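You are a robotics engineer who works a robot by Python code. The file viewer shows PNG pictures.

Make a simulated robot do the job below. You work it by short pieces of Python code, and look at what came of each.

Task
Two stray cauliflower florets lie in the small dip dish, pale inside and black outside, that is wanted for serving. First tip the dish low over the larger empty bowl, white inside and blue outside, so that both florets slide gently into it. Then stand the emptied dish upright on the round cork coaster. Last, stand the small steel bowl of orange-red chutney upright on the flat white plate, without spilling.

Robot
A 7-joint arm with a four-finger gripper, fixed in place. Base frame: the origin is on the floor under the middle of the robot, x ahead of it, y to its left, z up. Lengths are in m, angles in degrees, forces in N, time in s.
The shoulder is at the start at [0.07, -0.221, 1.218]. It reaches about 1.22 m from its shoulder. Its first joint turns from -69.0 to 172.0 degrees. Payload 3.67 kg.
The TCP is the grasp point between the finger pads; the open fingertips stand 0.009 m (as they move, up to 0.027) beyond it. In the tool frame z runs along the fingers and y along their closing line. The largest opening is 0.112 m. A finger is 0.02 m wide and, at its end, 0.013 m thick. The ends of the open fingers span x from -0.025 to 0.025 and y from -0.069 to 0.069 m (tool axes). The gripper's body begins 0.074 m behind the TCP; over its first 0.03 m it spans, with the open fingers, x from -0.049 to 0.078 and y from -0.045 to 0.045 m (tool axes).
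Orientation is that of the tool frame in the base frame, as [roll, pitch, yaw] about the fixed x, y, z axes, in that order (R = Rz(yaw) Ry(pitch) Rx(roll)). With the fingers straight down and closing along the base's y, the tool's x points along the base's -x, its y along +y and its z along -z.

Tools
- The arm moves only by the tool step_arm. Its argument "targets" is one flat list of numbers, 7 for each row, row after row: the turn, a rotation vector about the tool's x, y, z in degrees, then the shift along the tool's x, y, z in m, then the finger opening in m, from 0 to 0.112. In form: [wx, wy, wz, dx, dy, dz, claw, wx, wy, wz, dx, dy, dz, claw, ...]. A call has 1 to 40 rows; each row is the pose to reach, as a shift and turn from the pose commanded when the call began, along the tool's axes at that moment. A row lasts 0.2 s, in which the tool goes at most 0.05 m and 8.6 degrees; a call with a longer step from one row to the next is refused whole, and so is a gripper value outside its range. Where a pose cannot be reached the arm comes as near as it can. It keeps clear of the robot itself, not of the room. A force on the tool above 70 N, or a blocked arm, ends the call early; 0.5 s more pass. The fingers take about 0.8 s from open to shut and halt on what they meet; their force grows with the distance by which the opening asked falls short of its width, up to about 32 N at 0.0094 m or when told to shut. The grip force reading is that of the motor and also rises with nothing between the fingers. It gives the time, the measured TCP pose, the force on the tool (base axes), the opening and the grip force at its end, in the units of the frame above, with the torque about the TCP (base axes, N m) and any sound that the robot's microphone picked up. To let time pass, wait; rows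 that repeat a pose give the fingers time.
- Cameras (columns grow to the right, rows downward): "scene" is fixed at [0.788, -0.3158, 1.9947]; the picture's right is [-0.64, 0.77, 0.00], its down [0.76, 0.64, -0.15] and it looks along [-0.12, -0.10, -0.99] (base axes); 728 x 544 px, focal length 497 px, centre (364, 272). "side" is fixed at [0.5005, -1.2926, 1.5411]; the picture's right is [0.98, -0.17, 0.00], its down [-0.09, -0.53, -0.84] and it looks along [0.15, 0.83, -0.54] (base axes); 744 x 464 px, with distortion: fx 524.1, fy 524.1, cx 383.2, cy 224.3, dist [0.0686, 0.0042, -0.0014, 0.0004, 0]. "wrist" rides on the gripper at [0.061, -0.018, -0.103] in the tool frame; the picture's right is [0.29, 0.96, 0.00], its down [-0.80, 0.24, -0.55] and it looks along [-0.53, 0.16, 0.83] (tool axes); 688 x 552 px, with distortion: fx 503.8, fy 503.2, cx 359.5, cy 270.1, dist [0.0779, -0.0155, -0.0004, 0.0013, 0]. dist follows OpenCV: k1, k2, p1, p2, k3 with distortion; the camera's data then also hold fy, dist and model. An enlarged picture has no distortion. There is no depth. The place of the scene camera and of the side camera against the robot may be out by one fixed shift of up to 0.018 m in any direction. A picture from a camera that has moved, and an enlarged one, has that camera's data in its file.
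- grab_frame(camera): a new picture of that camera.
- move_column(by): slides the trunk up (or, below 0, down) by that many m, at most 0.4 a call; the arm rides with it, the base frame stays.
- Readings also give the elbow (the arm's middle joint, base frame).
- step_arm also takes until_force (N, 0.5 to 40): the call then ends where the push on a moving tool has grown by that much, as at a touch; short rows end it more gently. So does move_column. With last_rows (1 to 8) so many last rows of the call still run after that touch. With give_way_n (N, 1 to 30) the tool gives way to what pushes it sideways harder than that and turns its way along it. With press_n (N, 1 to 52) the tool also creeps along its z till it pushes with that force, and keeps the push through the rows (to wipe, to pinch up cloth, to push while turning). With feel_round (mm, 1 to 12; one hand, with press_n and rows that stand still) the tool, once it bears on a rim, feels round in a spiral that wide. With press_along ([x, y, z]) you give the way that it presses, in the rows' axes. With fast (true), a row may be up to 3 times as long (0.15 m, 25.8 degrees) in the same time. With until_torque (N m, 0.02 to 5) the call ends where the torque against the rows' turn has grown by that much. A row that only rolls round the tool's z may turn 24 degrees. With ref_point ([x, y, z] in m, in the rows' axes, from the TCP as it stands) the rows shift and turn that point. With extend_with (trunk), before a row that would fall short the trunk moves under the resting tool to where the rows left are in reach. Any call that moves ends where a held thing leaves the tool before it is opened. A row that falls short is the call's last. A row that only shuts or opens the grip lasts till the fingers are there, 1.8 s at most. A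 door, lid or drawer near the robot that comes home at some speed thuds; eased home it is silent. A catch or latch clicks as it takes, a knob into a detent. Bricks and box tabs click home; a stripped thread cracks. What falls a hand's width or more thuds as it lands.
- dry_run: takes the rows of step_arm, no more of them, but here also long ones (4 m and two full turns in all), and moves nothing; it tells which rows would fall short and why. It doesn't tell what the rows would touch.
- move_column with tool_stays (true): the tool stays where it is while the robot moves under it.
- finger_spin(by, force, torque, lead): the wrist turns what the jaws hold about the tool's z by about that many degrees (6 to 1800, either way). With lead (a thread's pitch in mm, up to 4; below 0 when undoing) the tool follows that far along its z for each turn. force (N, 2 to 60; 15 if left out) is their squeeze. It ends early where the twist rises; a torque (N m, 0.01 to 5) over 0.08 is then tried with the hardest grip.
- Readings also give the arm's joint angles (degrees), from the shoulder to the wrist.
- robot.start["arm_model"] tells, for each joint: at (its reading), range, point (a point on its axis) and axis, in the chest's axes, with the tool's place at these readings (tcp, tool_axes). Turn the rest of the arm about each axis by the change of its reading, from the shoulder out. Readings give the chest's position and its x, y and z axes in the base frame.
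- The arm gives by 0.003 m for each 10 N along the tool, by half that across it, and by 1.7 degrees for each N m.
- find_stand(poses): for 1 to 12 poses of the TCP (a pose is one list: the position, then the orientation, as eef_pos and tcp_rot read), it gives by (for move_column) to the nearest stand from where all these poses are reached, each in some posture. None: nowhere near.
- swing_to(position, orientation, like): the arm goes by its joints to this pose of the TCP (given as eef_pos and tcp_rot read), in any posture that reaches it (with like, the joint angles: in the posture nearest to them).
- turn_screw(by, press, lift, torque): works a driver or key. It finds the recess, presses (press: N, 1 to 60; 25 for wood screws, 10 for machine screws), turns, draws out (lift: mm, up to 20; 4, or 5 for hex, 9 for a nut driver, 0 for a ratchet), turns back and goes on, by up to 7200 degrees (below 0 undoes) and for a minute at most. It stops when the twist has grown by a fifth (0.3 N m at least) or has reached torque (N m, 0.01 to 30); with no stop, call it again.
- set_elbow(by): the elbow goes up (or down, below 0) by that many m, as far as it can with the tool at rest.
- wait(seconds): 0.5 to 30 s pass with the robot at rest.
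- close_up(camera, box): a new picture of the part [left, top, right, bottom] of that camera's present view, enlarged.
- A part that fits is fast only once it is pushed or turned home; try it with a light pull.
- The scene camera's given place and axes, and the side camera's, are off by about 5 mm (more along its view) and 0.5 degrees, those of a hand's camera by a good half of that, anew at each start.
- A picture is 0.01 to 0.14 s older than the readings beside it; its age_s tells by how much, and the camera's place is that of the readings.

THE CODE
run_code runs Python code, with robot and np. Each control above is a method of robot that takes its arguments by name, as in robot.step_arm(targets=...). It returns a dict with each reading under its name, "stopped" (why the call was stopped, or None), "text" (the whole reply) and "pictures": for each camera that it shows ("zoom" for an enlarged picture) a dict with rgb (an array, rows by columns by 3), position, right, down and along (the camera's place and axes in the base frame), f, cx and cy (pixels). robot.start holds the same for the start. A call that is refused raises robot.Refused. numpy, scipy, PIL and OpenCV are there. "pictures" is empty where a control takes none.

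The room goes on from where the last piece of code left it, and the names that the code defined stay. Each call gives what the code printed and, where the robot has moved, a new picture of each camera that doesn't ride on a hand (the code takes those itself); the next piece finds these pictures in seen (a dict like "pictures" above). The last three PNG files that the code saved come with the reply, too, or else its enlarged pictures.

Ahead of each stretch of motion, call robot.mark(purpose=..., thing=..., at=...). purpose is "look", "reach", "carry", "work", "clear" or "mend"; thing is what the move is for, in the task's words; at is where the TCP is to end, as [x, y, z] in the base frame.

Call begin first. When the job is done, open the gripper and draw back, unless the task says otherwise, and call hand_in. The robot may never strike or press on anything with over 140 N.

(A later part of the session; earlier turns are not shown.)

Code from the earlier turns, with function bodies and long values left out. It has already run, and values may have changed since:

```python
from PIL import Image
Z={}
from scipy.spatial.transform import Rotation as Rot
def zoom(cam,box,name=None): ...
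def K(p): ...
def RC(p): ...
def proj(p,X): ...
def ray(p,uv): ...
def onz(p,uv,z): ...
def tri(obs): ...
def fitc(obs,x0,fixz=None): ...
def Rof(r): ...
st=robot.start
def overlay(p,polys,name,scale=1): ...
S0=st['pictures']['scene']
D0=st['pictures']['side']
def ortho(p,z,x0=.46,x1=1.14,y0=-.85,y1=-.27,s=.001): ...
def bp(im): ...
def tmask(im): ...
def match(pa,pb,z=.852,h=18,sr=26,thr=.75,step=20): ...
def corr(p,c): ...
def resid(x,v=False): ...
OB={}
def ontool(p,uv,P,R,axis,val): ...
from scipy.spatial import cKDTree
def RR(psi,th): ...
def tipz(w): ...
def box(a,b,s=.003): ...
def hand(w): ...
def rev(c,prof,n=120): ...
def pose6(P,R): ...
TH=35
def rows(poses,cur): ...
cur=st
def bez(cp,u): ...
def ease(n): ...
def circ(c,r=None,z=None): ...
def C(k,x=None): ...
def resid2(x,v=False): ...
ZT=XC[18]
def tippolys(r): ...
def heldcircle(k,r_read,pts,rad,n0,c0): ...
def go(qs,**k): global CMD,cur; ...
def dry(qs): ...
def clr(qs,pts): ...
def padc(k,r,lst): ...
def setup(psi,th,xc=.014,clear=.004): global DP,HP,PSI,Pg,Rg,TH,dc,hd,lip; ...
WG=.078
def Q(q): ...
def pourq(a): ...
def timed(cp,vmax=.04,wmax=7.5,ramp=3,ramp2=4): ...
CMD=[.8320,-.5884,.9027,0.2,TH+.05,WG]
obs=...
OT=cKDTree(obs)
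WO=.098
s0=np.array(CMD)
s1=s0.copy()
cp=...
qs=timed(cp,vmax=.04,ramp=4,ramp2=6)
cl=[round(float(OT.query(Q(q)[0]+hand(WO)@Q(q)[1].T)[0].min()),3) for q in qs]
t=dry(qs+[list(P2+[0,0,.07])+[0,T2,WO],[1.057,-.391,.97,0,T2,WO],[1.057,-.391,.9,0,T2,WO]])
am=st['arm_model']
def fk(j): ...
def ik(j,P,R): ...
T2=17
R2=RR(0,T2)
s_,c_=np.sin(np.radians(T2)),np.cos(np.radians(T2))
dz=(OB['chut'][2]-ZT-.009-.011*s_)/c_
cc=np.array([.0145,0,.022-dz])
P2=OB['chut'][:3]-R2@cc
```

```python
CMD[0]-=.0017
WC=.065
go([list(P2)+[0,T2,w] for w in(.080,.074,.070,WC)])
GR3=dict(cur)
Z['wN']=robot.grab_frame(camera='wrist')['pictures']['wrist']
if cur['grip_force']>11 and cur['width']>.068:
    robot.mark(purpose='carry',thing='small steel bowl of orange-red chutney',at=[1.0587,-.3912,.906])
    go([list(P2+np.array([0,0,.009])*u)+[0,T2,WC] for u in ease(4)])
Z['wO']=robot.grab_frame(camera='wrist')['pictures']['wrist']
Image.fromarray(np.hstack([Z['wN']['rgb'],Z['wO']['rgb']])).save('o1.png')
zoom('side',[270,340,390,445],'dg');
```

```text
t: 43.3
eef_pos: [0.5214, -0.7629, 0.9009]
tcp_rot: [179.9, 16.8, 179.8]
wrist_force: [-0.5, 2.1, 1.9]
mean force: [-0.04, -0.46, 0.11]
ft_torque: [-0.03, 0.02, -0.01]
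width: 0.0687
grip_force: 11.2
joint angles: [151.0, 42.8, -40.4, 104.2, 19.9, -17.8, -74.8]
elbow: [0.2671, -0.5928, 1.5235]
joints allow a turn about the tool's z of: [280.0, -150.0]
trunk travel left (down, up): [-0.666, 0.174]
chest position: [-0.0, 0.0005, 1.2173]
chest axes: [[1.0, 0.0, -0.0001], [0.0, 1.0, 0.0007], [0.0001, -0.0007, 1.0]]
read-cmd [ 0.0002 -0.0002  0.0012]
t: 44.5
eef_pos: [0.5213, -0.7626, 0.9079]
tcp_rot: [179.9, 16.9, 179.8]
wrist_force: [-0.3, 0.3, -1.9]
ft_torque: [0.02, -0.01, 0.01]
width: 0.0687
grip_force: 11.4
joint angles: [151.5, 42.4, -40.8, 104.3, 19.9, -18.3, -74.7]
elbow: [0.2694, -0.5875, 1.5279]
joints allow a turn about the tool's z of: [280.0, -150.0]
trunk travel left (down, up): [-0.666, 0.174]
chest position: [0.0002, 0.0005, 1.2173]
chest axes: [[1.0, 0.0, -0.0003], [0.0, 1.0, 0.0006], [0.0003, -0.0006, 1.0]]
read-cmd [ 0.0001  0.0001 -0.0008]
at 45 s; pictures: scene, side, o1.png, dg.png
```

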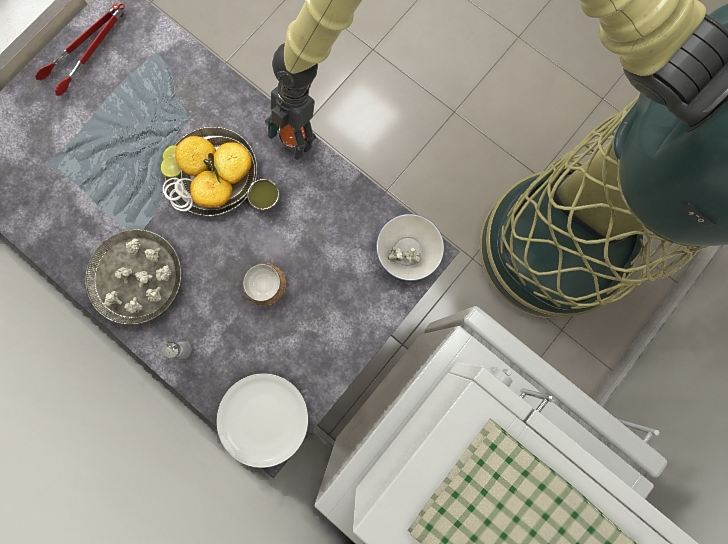

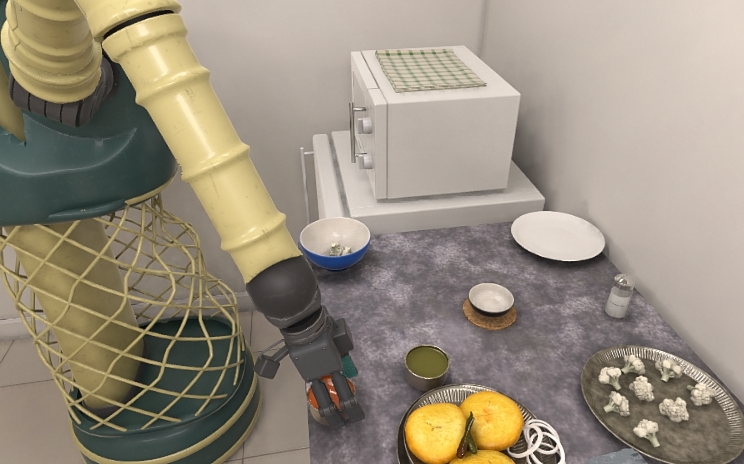

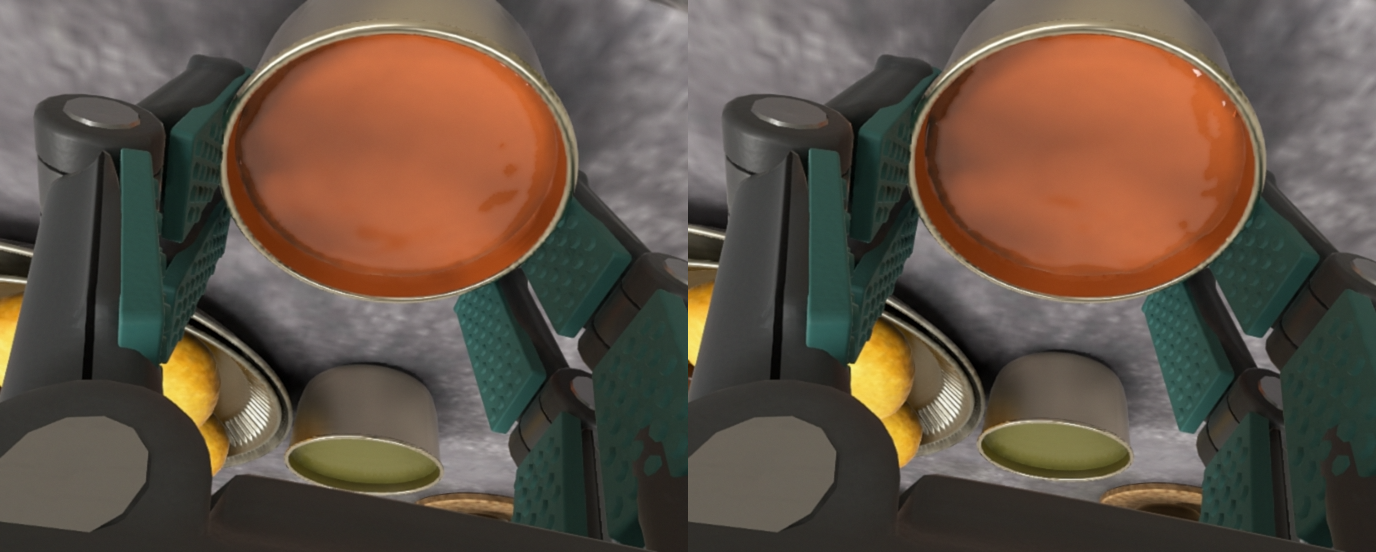

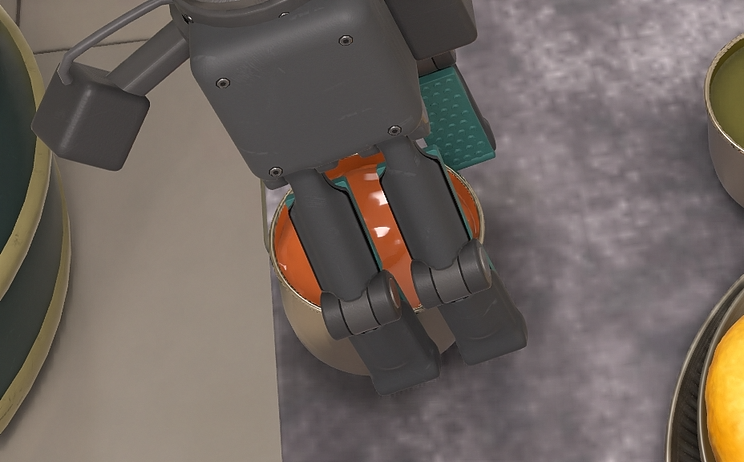

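```python
P3=OB['plate'][:3]-R2@cc;print(P3)
n=38;k=np.arange(n)+.5;v=np.minimum(1,np.minimum(k/11,(n-k)/13));v=v*v*(3-2*v);sv=np.cumsum(v)/v.sum()
cp=[CMD[:2],[.545,-.58],[.72,-.41],P3[:2]]
us=np.linspace(0,1,500);xy=np.array([bez(cp,u) for u in us]);L=np.r_[0,np.cumsum(np.linalg.norm(np.diff(xy,axis=0),axis=1))]
sm=lambda x:(lambda y:y*y*(3-2*y))(np.clip(x,0,1))
i=np.arange(1,n+1);zz=CMD[2]+(.955-CMD[2])*sm(i/9)-(.955-.921)*sm((i-29)/9)
qs=[list(bez(cp,u))+[z,0,T2,WC] for u,z in zip(np.interp(sv*L[-1],L,us),zz)]
CP=np.vstack([hand(.069),rev([0,0],[(.036,0),(.034,-.025),(.03,-.036),(.015,-.036)],60)@R2+cc])
OT=cKDTree(np.vstack([rev(OB['coast'],[(.042,.896)]),rev(OB['green'],[(.036,.898)]),rev(OB['plate'],[(.1,.881)],300),rev(OB['bowl'],[(.075,.928)])]))
cl=[round(float(OT.query(Q(q)[0]+CP@Q(q)[1].T)[0].min()),3) for q in qs];print(cl,'vmax',np.diff(sv).max()*L[-1]/.2)
t=dry(qs);print(t)
if min(cl)>.015 and t.startswith('every'):
    robot.mark(purpose='carry',thing='small steel bowl of orange-red chutney',at=[float(P3[0]),float(P3[1]),.907])
    go(qs)
    Z['wP']=robot.grab_frame(camera='wrist')['pictures']['wrist'];Image.fromarray(np.hstack([Z['wO']['rgb'],Z['wP']['rgb']])).save('o1.png')
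    zoom('side',[490,170,630,280],'dp');zoom('scene',[205,360,320,475],'sp');
```

```text
[ 1.05873525 -0.3912      0.88272466]
[0.076, 0.076, 0.076, 0.076, 0.077, 0.079, 0.078, 0.072, 0.066, 0.061, 0.06, 0.066, 0.076, 0.063, 0.055, 0.054, 0.06, 0.069, 0.062, 0.061, 0.064, 0.068, 0.073, 0.081, 0.06, 0.041, 0.036, 0.036, 0.036, 0.037, 0.044, 0.051, 0.057, 0.056, 0.05, 0.046, 0.043, 0.042] vmax 0.13646675818255136
every row is in reach
t: 55.8
eef_pos: [1.062, -0.3932, 0.9182]
tcp_rot: [179.9, 16.9, 179.8]
wrist_force: [0.5, 0.3, -0.8]
ft_torque: [-0.03, -0.04, -0.03]
width: 0.0687
grip_force: 12.0
joint angles: [105.6, 1.6, -24.0, 47.1, 34.0, -46.9, -25.7]
elbow: [0.5782, -0.2496, 1.3256]
joints allow a turn about the tool's z of: [210.0, -170.0]
trunk travel left (down, up): [-0.666, 0.174]
chest position: [0.0005, 0.0006, 1.2173]
chest axes: [[1.0, 0.0, -0.0005], [0.0, 1.0, 0.0006], [0.0005, -0.0006, 1.0]]
read-cmd [ 0.0033 -0.002  -0.0028]
at 56 s; pictures: scene, side, o1.png, dp.png, sp.png
```

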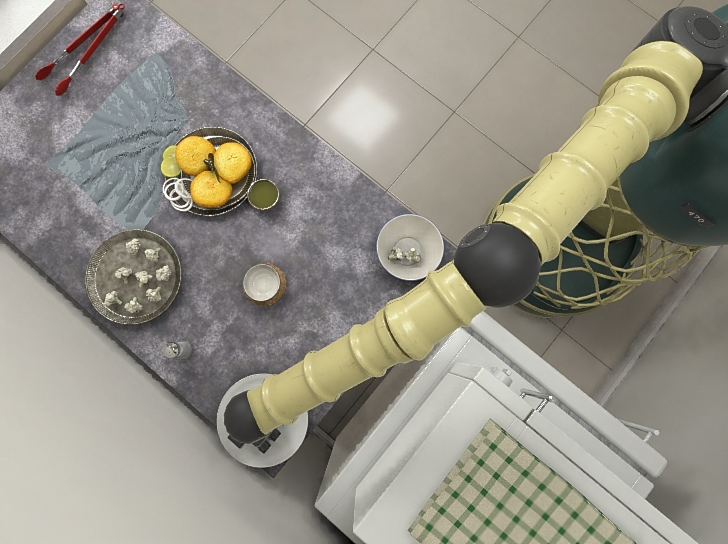

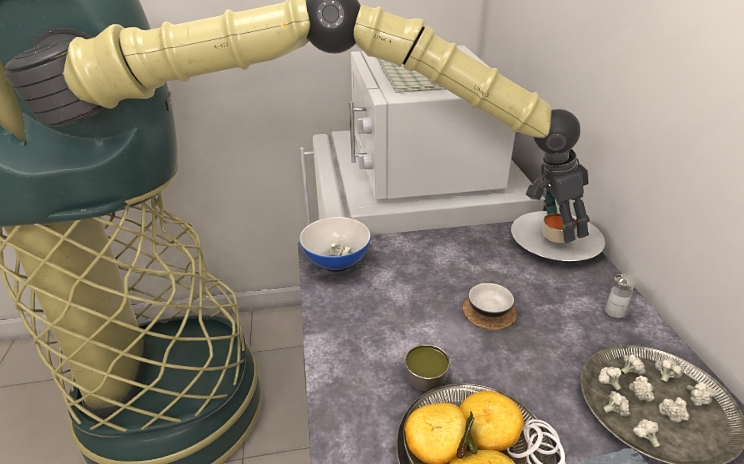

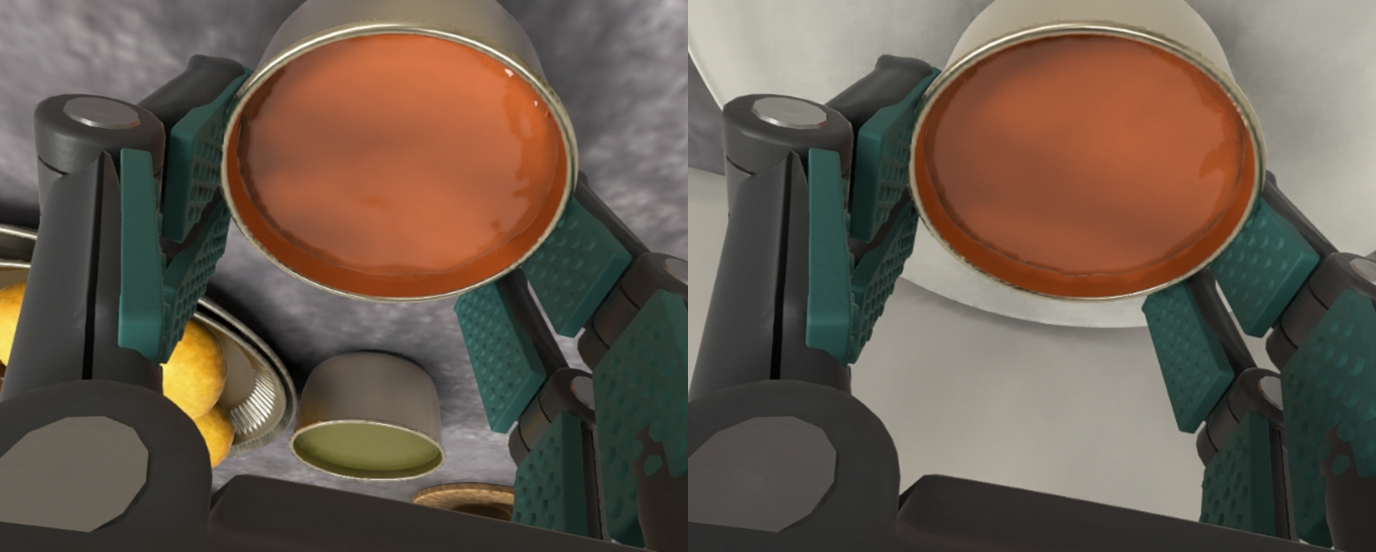

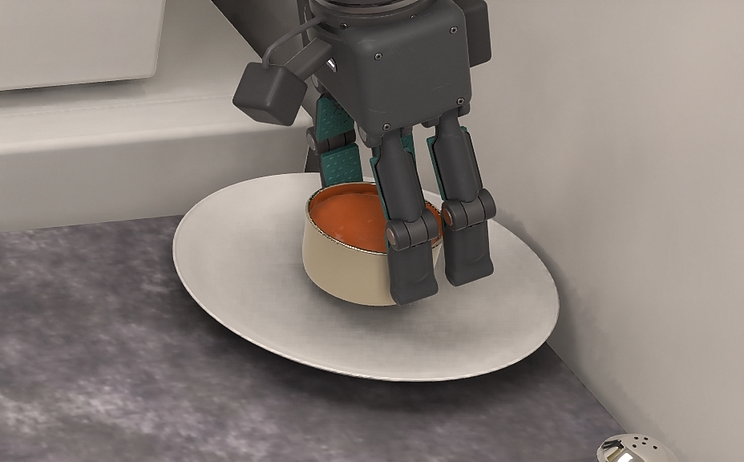

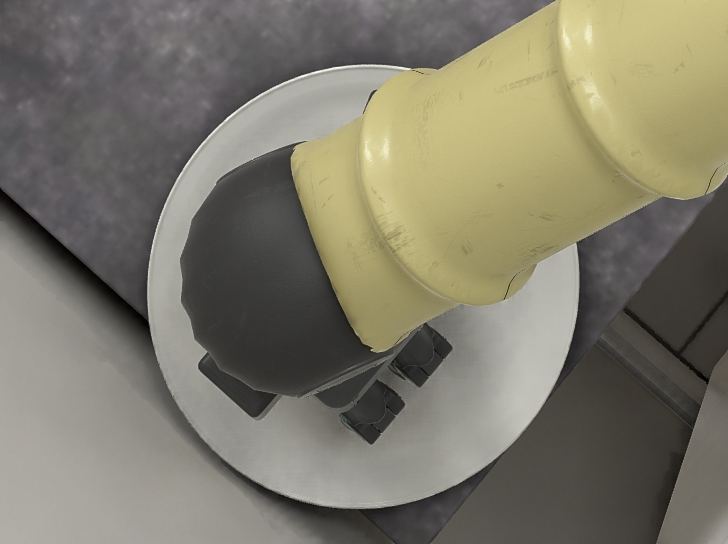

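```python
s0=np.array(CMD);d=np.array([-.003,.0015])
dzs=[.0015,.0035,.0055,.007,.0085,.010,.011,.012,.013,.014,.015,.016,.017,.018]
qs=[s0+np.r_[d*min(1,(i+1)/3),-dz,0,0,0] for i,dz in enumerate(dzs)]
robot.mark(purpose='carry',thing='small steel bowl of orange-red chutney',at=[float(P3[0]),float(P3[1]),.907])
go(qs,until_force=2.5)
Z['wQ']=robot.grab_frame(camera='wrist')['pictures']['wrist'];Image.fromarray(np.hstack([Z['wP']['rgb'],Z['wQ']['rgb']])).save('o1.png')
zoom('side',[490,170,630,280],'dp');
```

```text
t: 58.6
eef_pos: [1.0574, -0.3912, 0.906]
tcp_rot: [179.9, 16.8, 179.8]
wrist_force: [-0.4, -0.5, 0.3]
ft_torque: [-0.05, 0.01, -0.03]
width: 0.0687
grip_force: 11.4
joint angles: [105.3, 1.5, -23.5, 48.0, 34.0, -45.7, -26.0]
elbow: [0.5814, -0.2512, 1.3188]
joints allow a turn about the tool's z of: [210.0, -170.0]
trunk travel left (down, up): [-0.666, 0.174]
chest position: [0.0013, -0.0009, 1.2163]
chest axes: [[1.0, 0.0, -0.0003], [0.0, 1.0, 0.0004], [0.0003, -0.0004, 1.0]]
stopped in row 12: the force on the tool changed by as much as was asked; the commanded pose now lies on the row's line, as far along as the tool got
read-cmd [ 0.0017 -0.0015  0.003 ]
at 59 s; pictures: scene, side, o1.png, dp.png
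```

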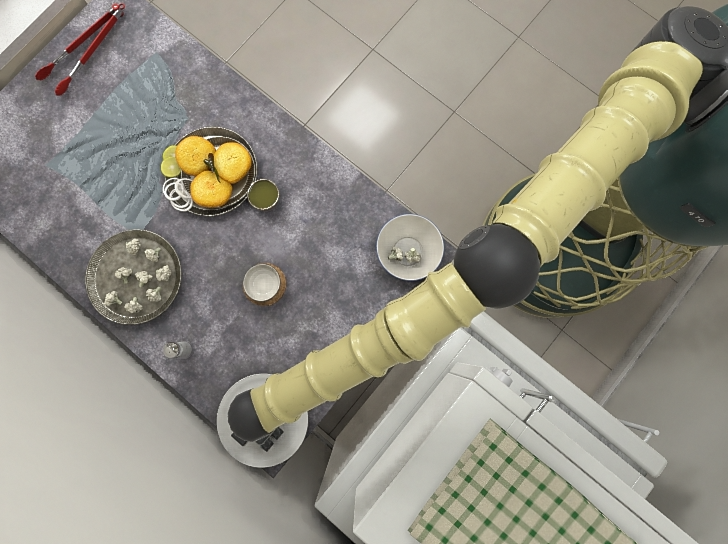

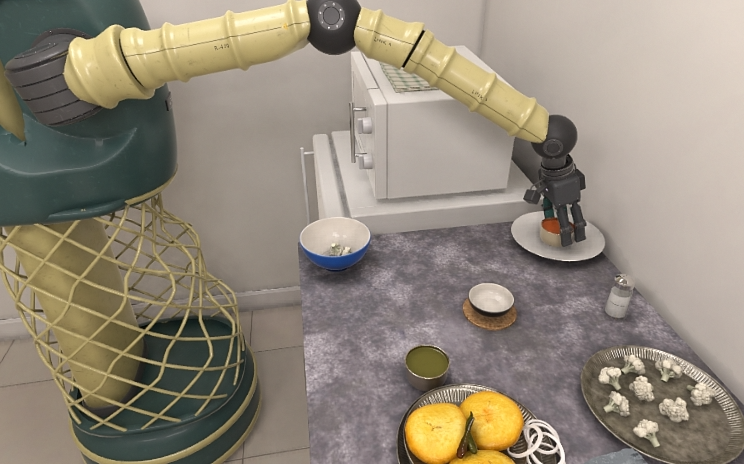

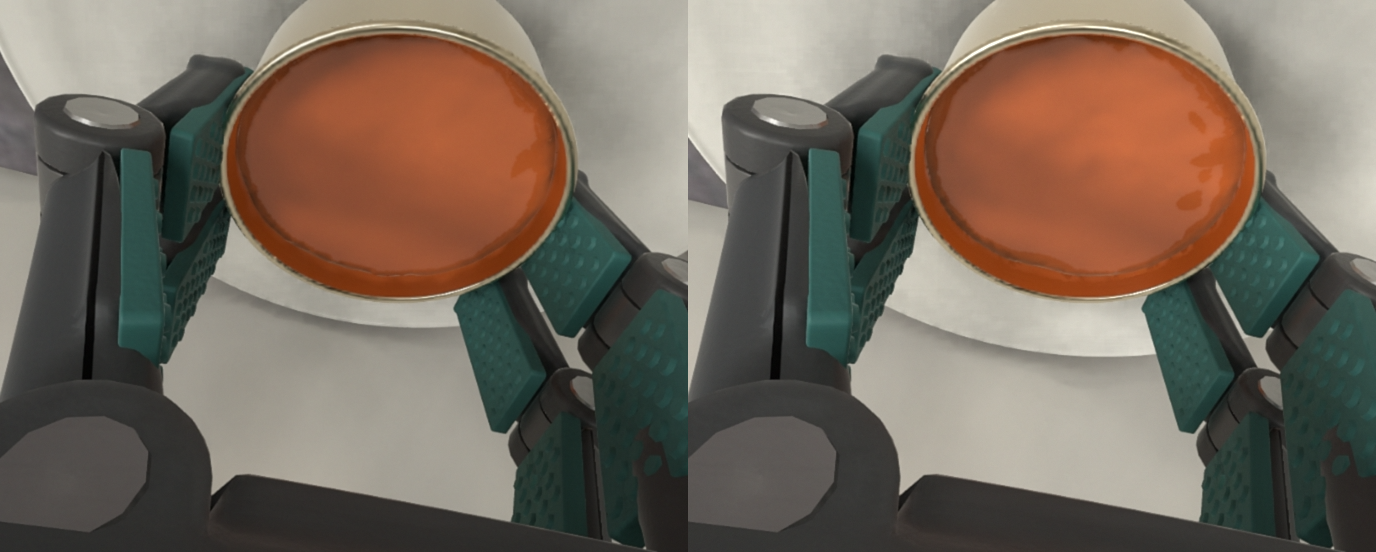

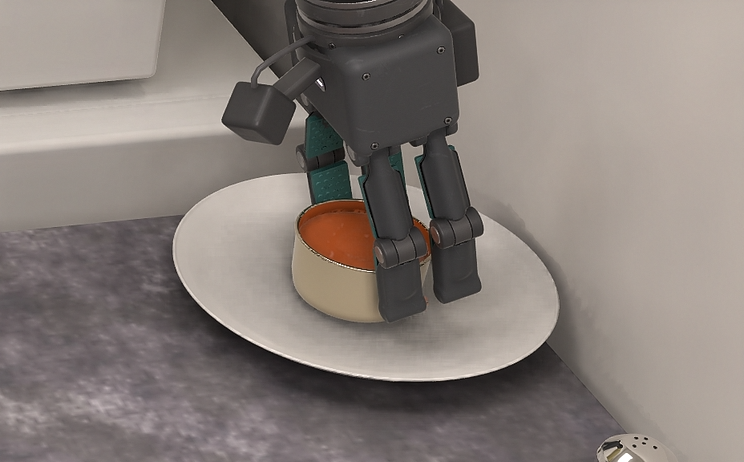

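```python
s0=np.array(CMD);end=np.array([.90,-.44,1.07,0,T2,.10])
robot.mark(purpose='clear',thing='small steel bowl of orange-red chutney',at=[float(v) for v in end[:3]])
go([list(s0[:5])+[w] for w in(.072,.084,.10)])
if cur['width']>.095 and not cur['stopped']:
    s1=np.array(CMD)
    go(timed([s1,s1+[-.02,0,.09,0,0,0],s1+[-.05,0,.14,0,0,0],end],vmax=.035,ramp=4,ramp2=4))
zoom('side',[450,190,630,340],'dp');zoom('scene',[200,110,460,480],'sp');zoom('scene',[365,205,455,290],'sq');
```

```text
t: 60.6
eef_pos: [1.0573, -0.3914, 0.9061]
tcp_rot: [179.7, 16.8, 179.9]
wrist_force: [-0.2, -0.8, 0.0]
mean force: [-0.09, 0.28, -0.16]
ft_torque: [-0.01, -0.01, 0.02]
width: 0.1005
grip_force: 0.0
joint angles: [105.3, 1.5, -23.5, 47.9, 34.0, -45.8, -26.0]
elbow: [0.5814, -0.2512, 1.3188]
joints allow a turn about the tool's z of: [210.0, -170.0]
trunk travel left (down, up): [-0.666, 0.174]
chest position: [0.0013, -0.001, 1.2164]
chest axes: [[1.0, 0.0, -0.0003], [0.0, 1.0, 0.0005], [0.0003, -0.0005, 1.0]]
read-cmd [-0.0001 -0.0002  0.0001]
t: 63.4
eef_pos: [0.9011, -0.4392, 1.0705]
tcp_rot: [179.7, 16.9, 179.9]
wrist_force: [-0.1, -0.4, -0.1]
ft_torque: [0.03, 0.01, 0.01]
width: 0.1005
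grip_force: 0.2
joint angles: [132.4, 2.0, -22.7, 82.7, 32.3, -39.0, -38.0]
elbow: [0.4749, -0.2554, 1.542]
joints allow a turn about the tool's z of: [230.0, -190.0]
trunk travel left (down, up): [-0.666, 0.174]
chest position: [0.0001, -0.0002, 1.2178]
chest axes: [[1.0, 0.0001, -0.0001], [-0.0001, 1.0, 0.0004], [0.0001, -0.0004, 1.0]]
read-cmd [0.0011 0.0008 0.0005]
at 64 s; pictures: scene, side, dp.png, sp.png, sq.png
```

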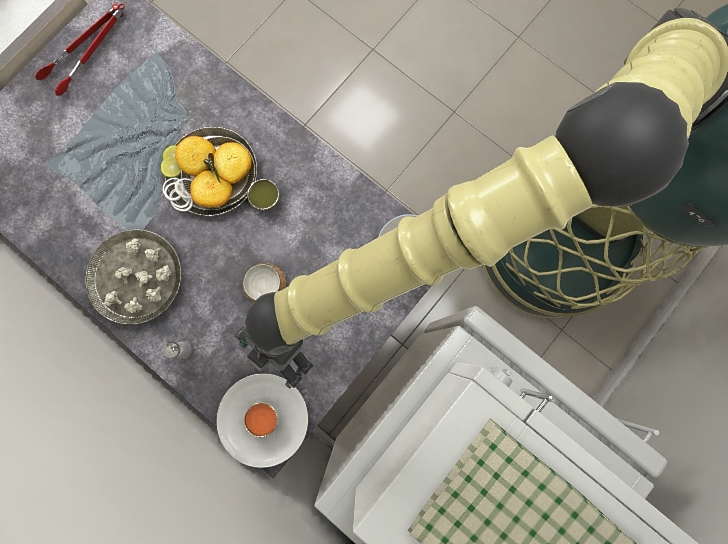

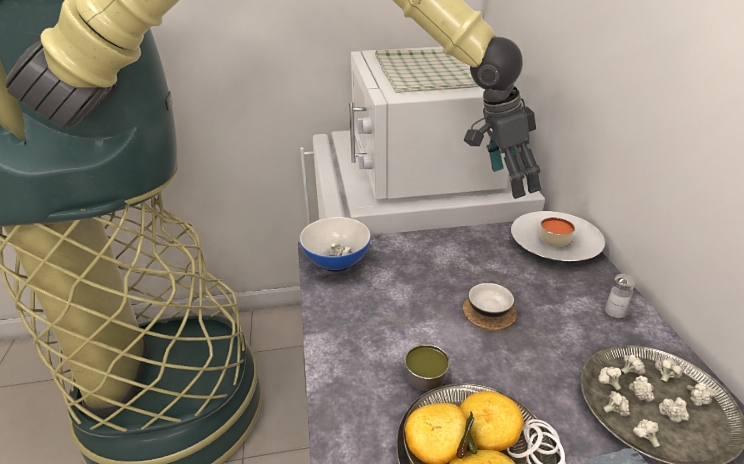

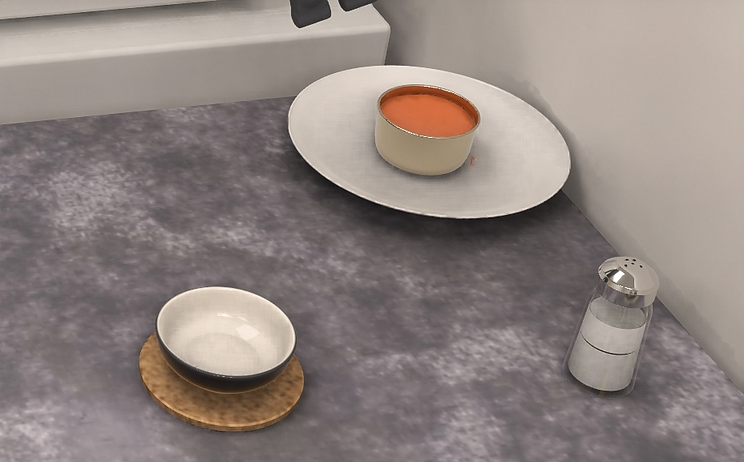

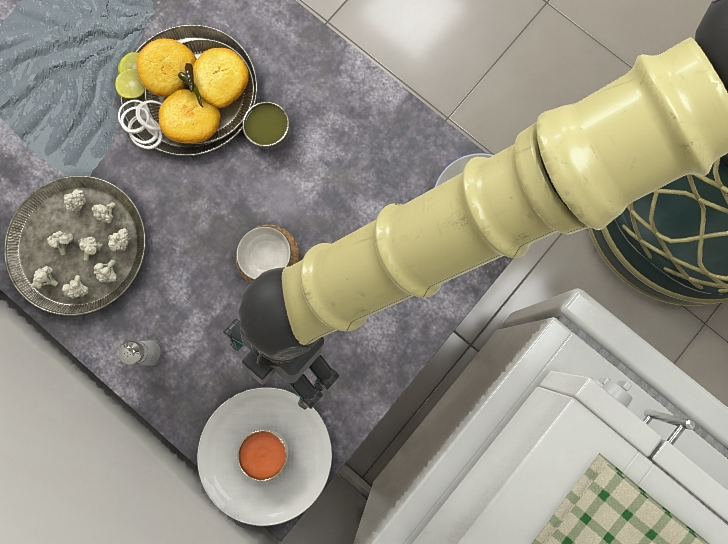

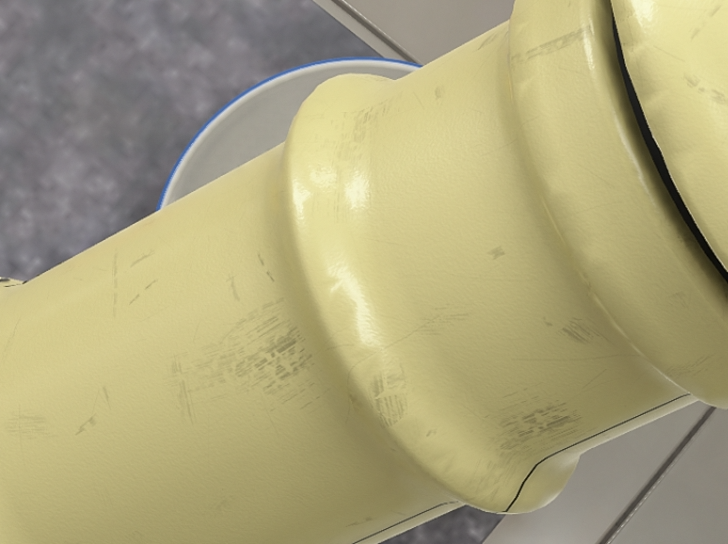

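```python
a=zoom('side',[525,208,595,258]);b=zoom('side',[295,210,380,275])
Image.fromarray(np.hstack([a['rgb'],b['rgb']])).save('o1.png')
wv=robot.grab_frame(camera='wrist')['pictures']['wrist'];u,v=proj(wv,OB['plate'][:3])[0]
c=zoom('wrist',[int(max(0,u-150)),int(max(0,v-130)),int(min(688,u+150)),int(min(552,v+130))]);d=zoom('scene',[228,388,298,452])
Image.fromarray(np.hstack([c['rgb'][:544],d['rgb']])).save('o2.png')
zoom('side',[290,230,560,440],'o3');
```

```text
at 69 s; pictures: o1.png, o2.png, o3.png
```

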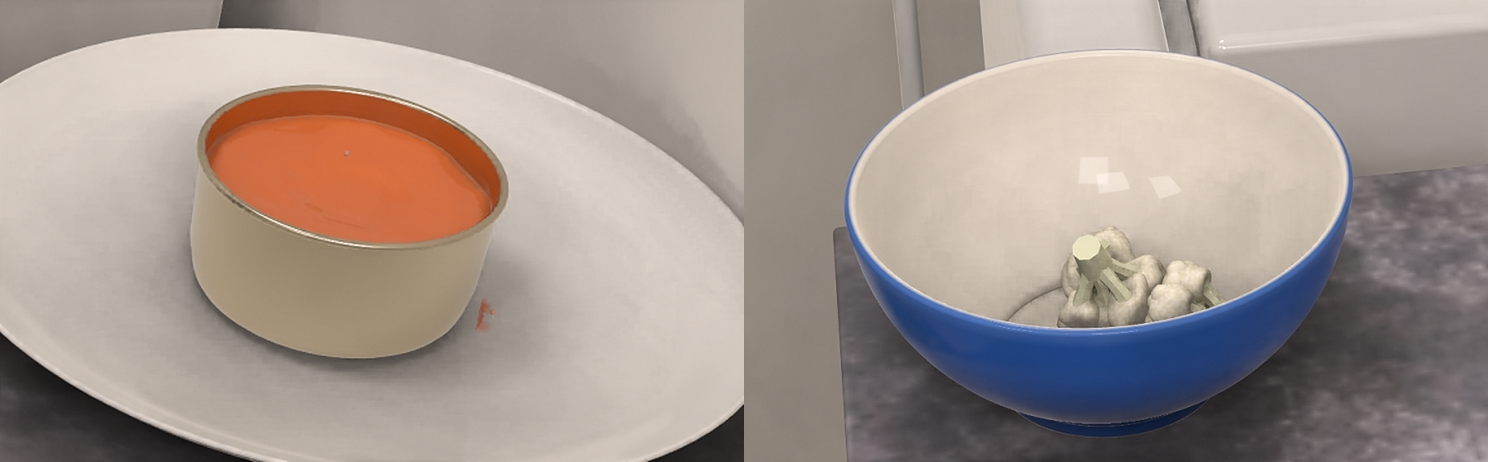

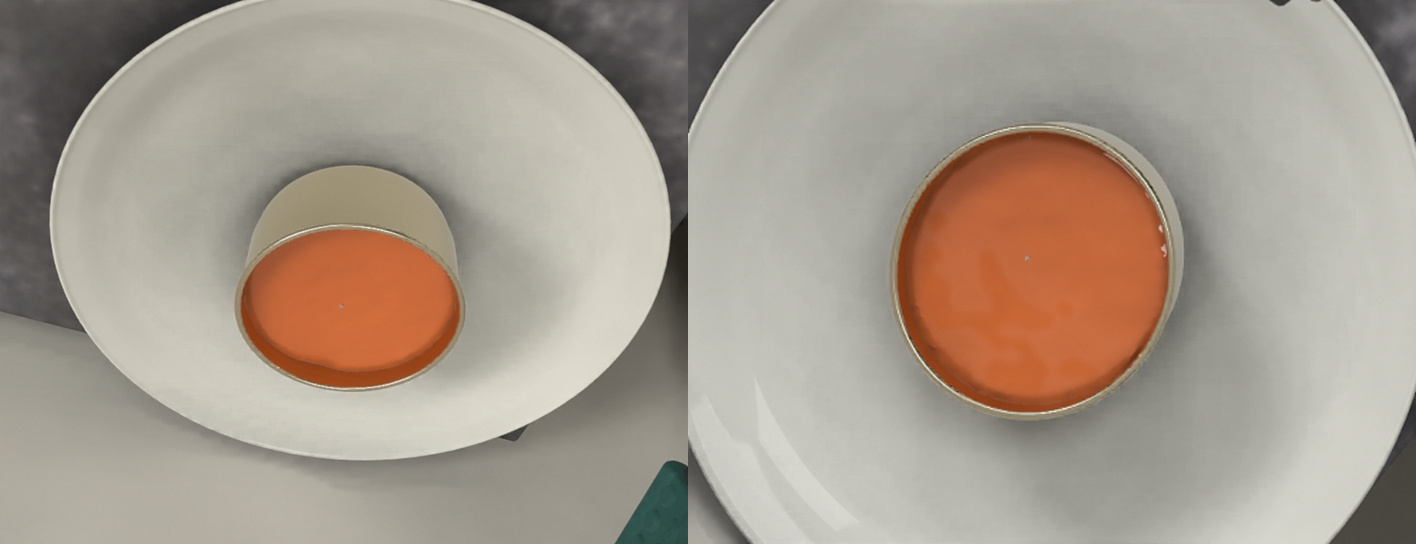

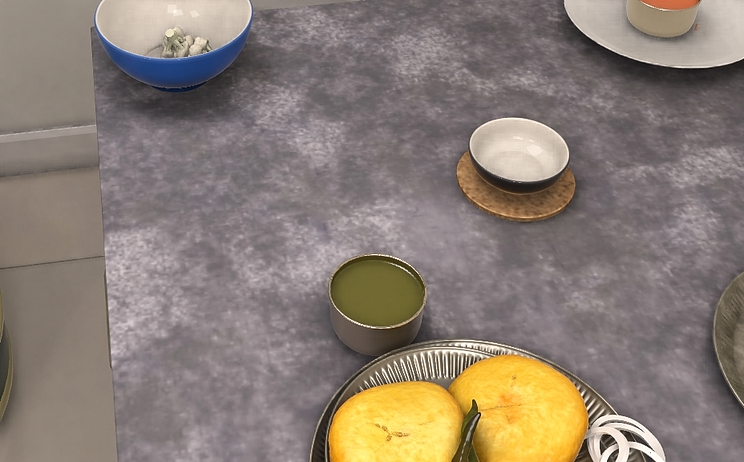

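Request:
hand_in()

```text
Handed in.
```

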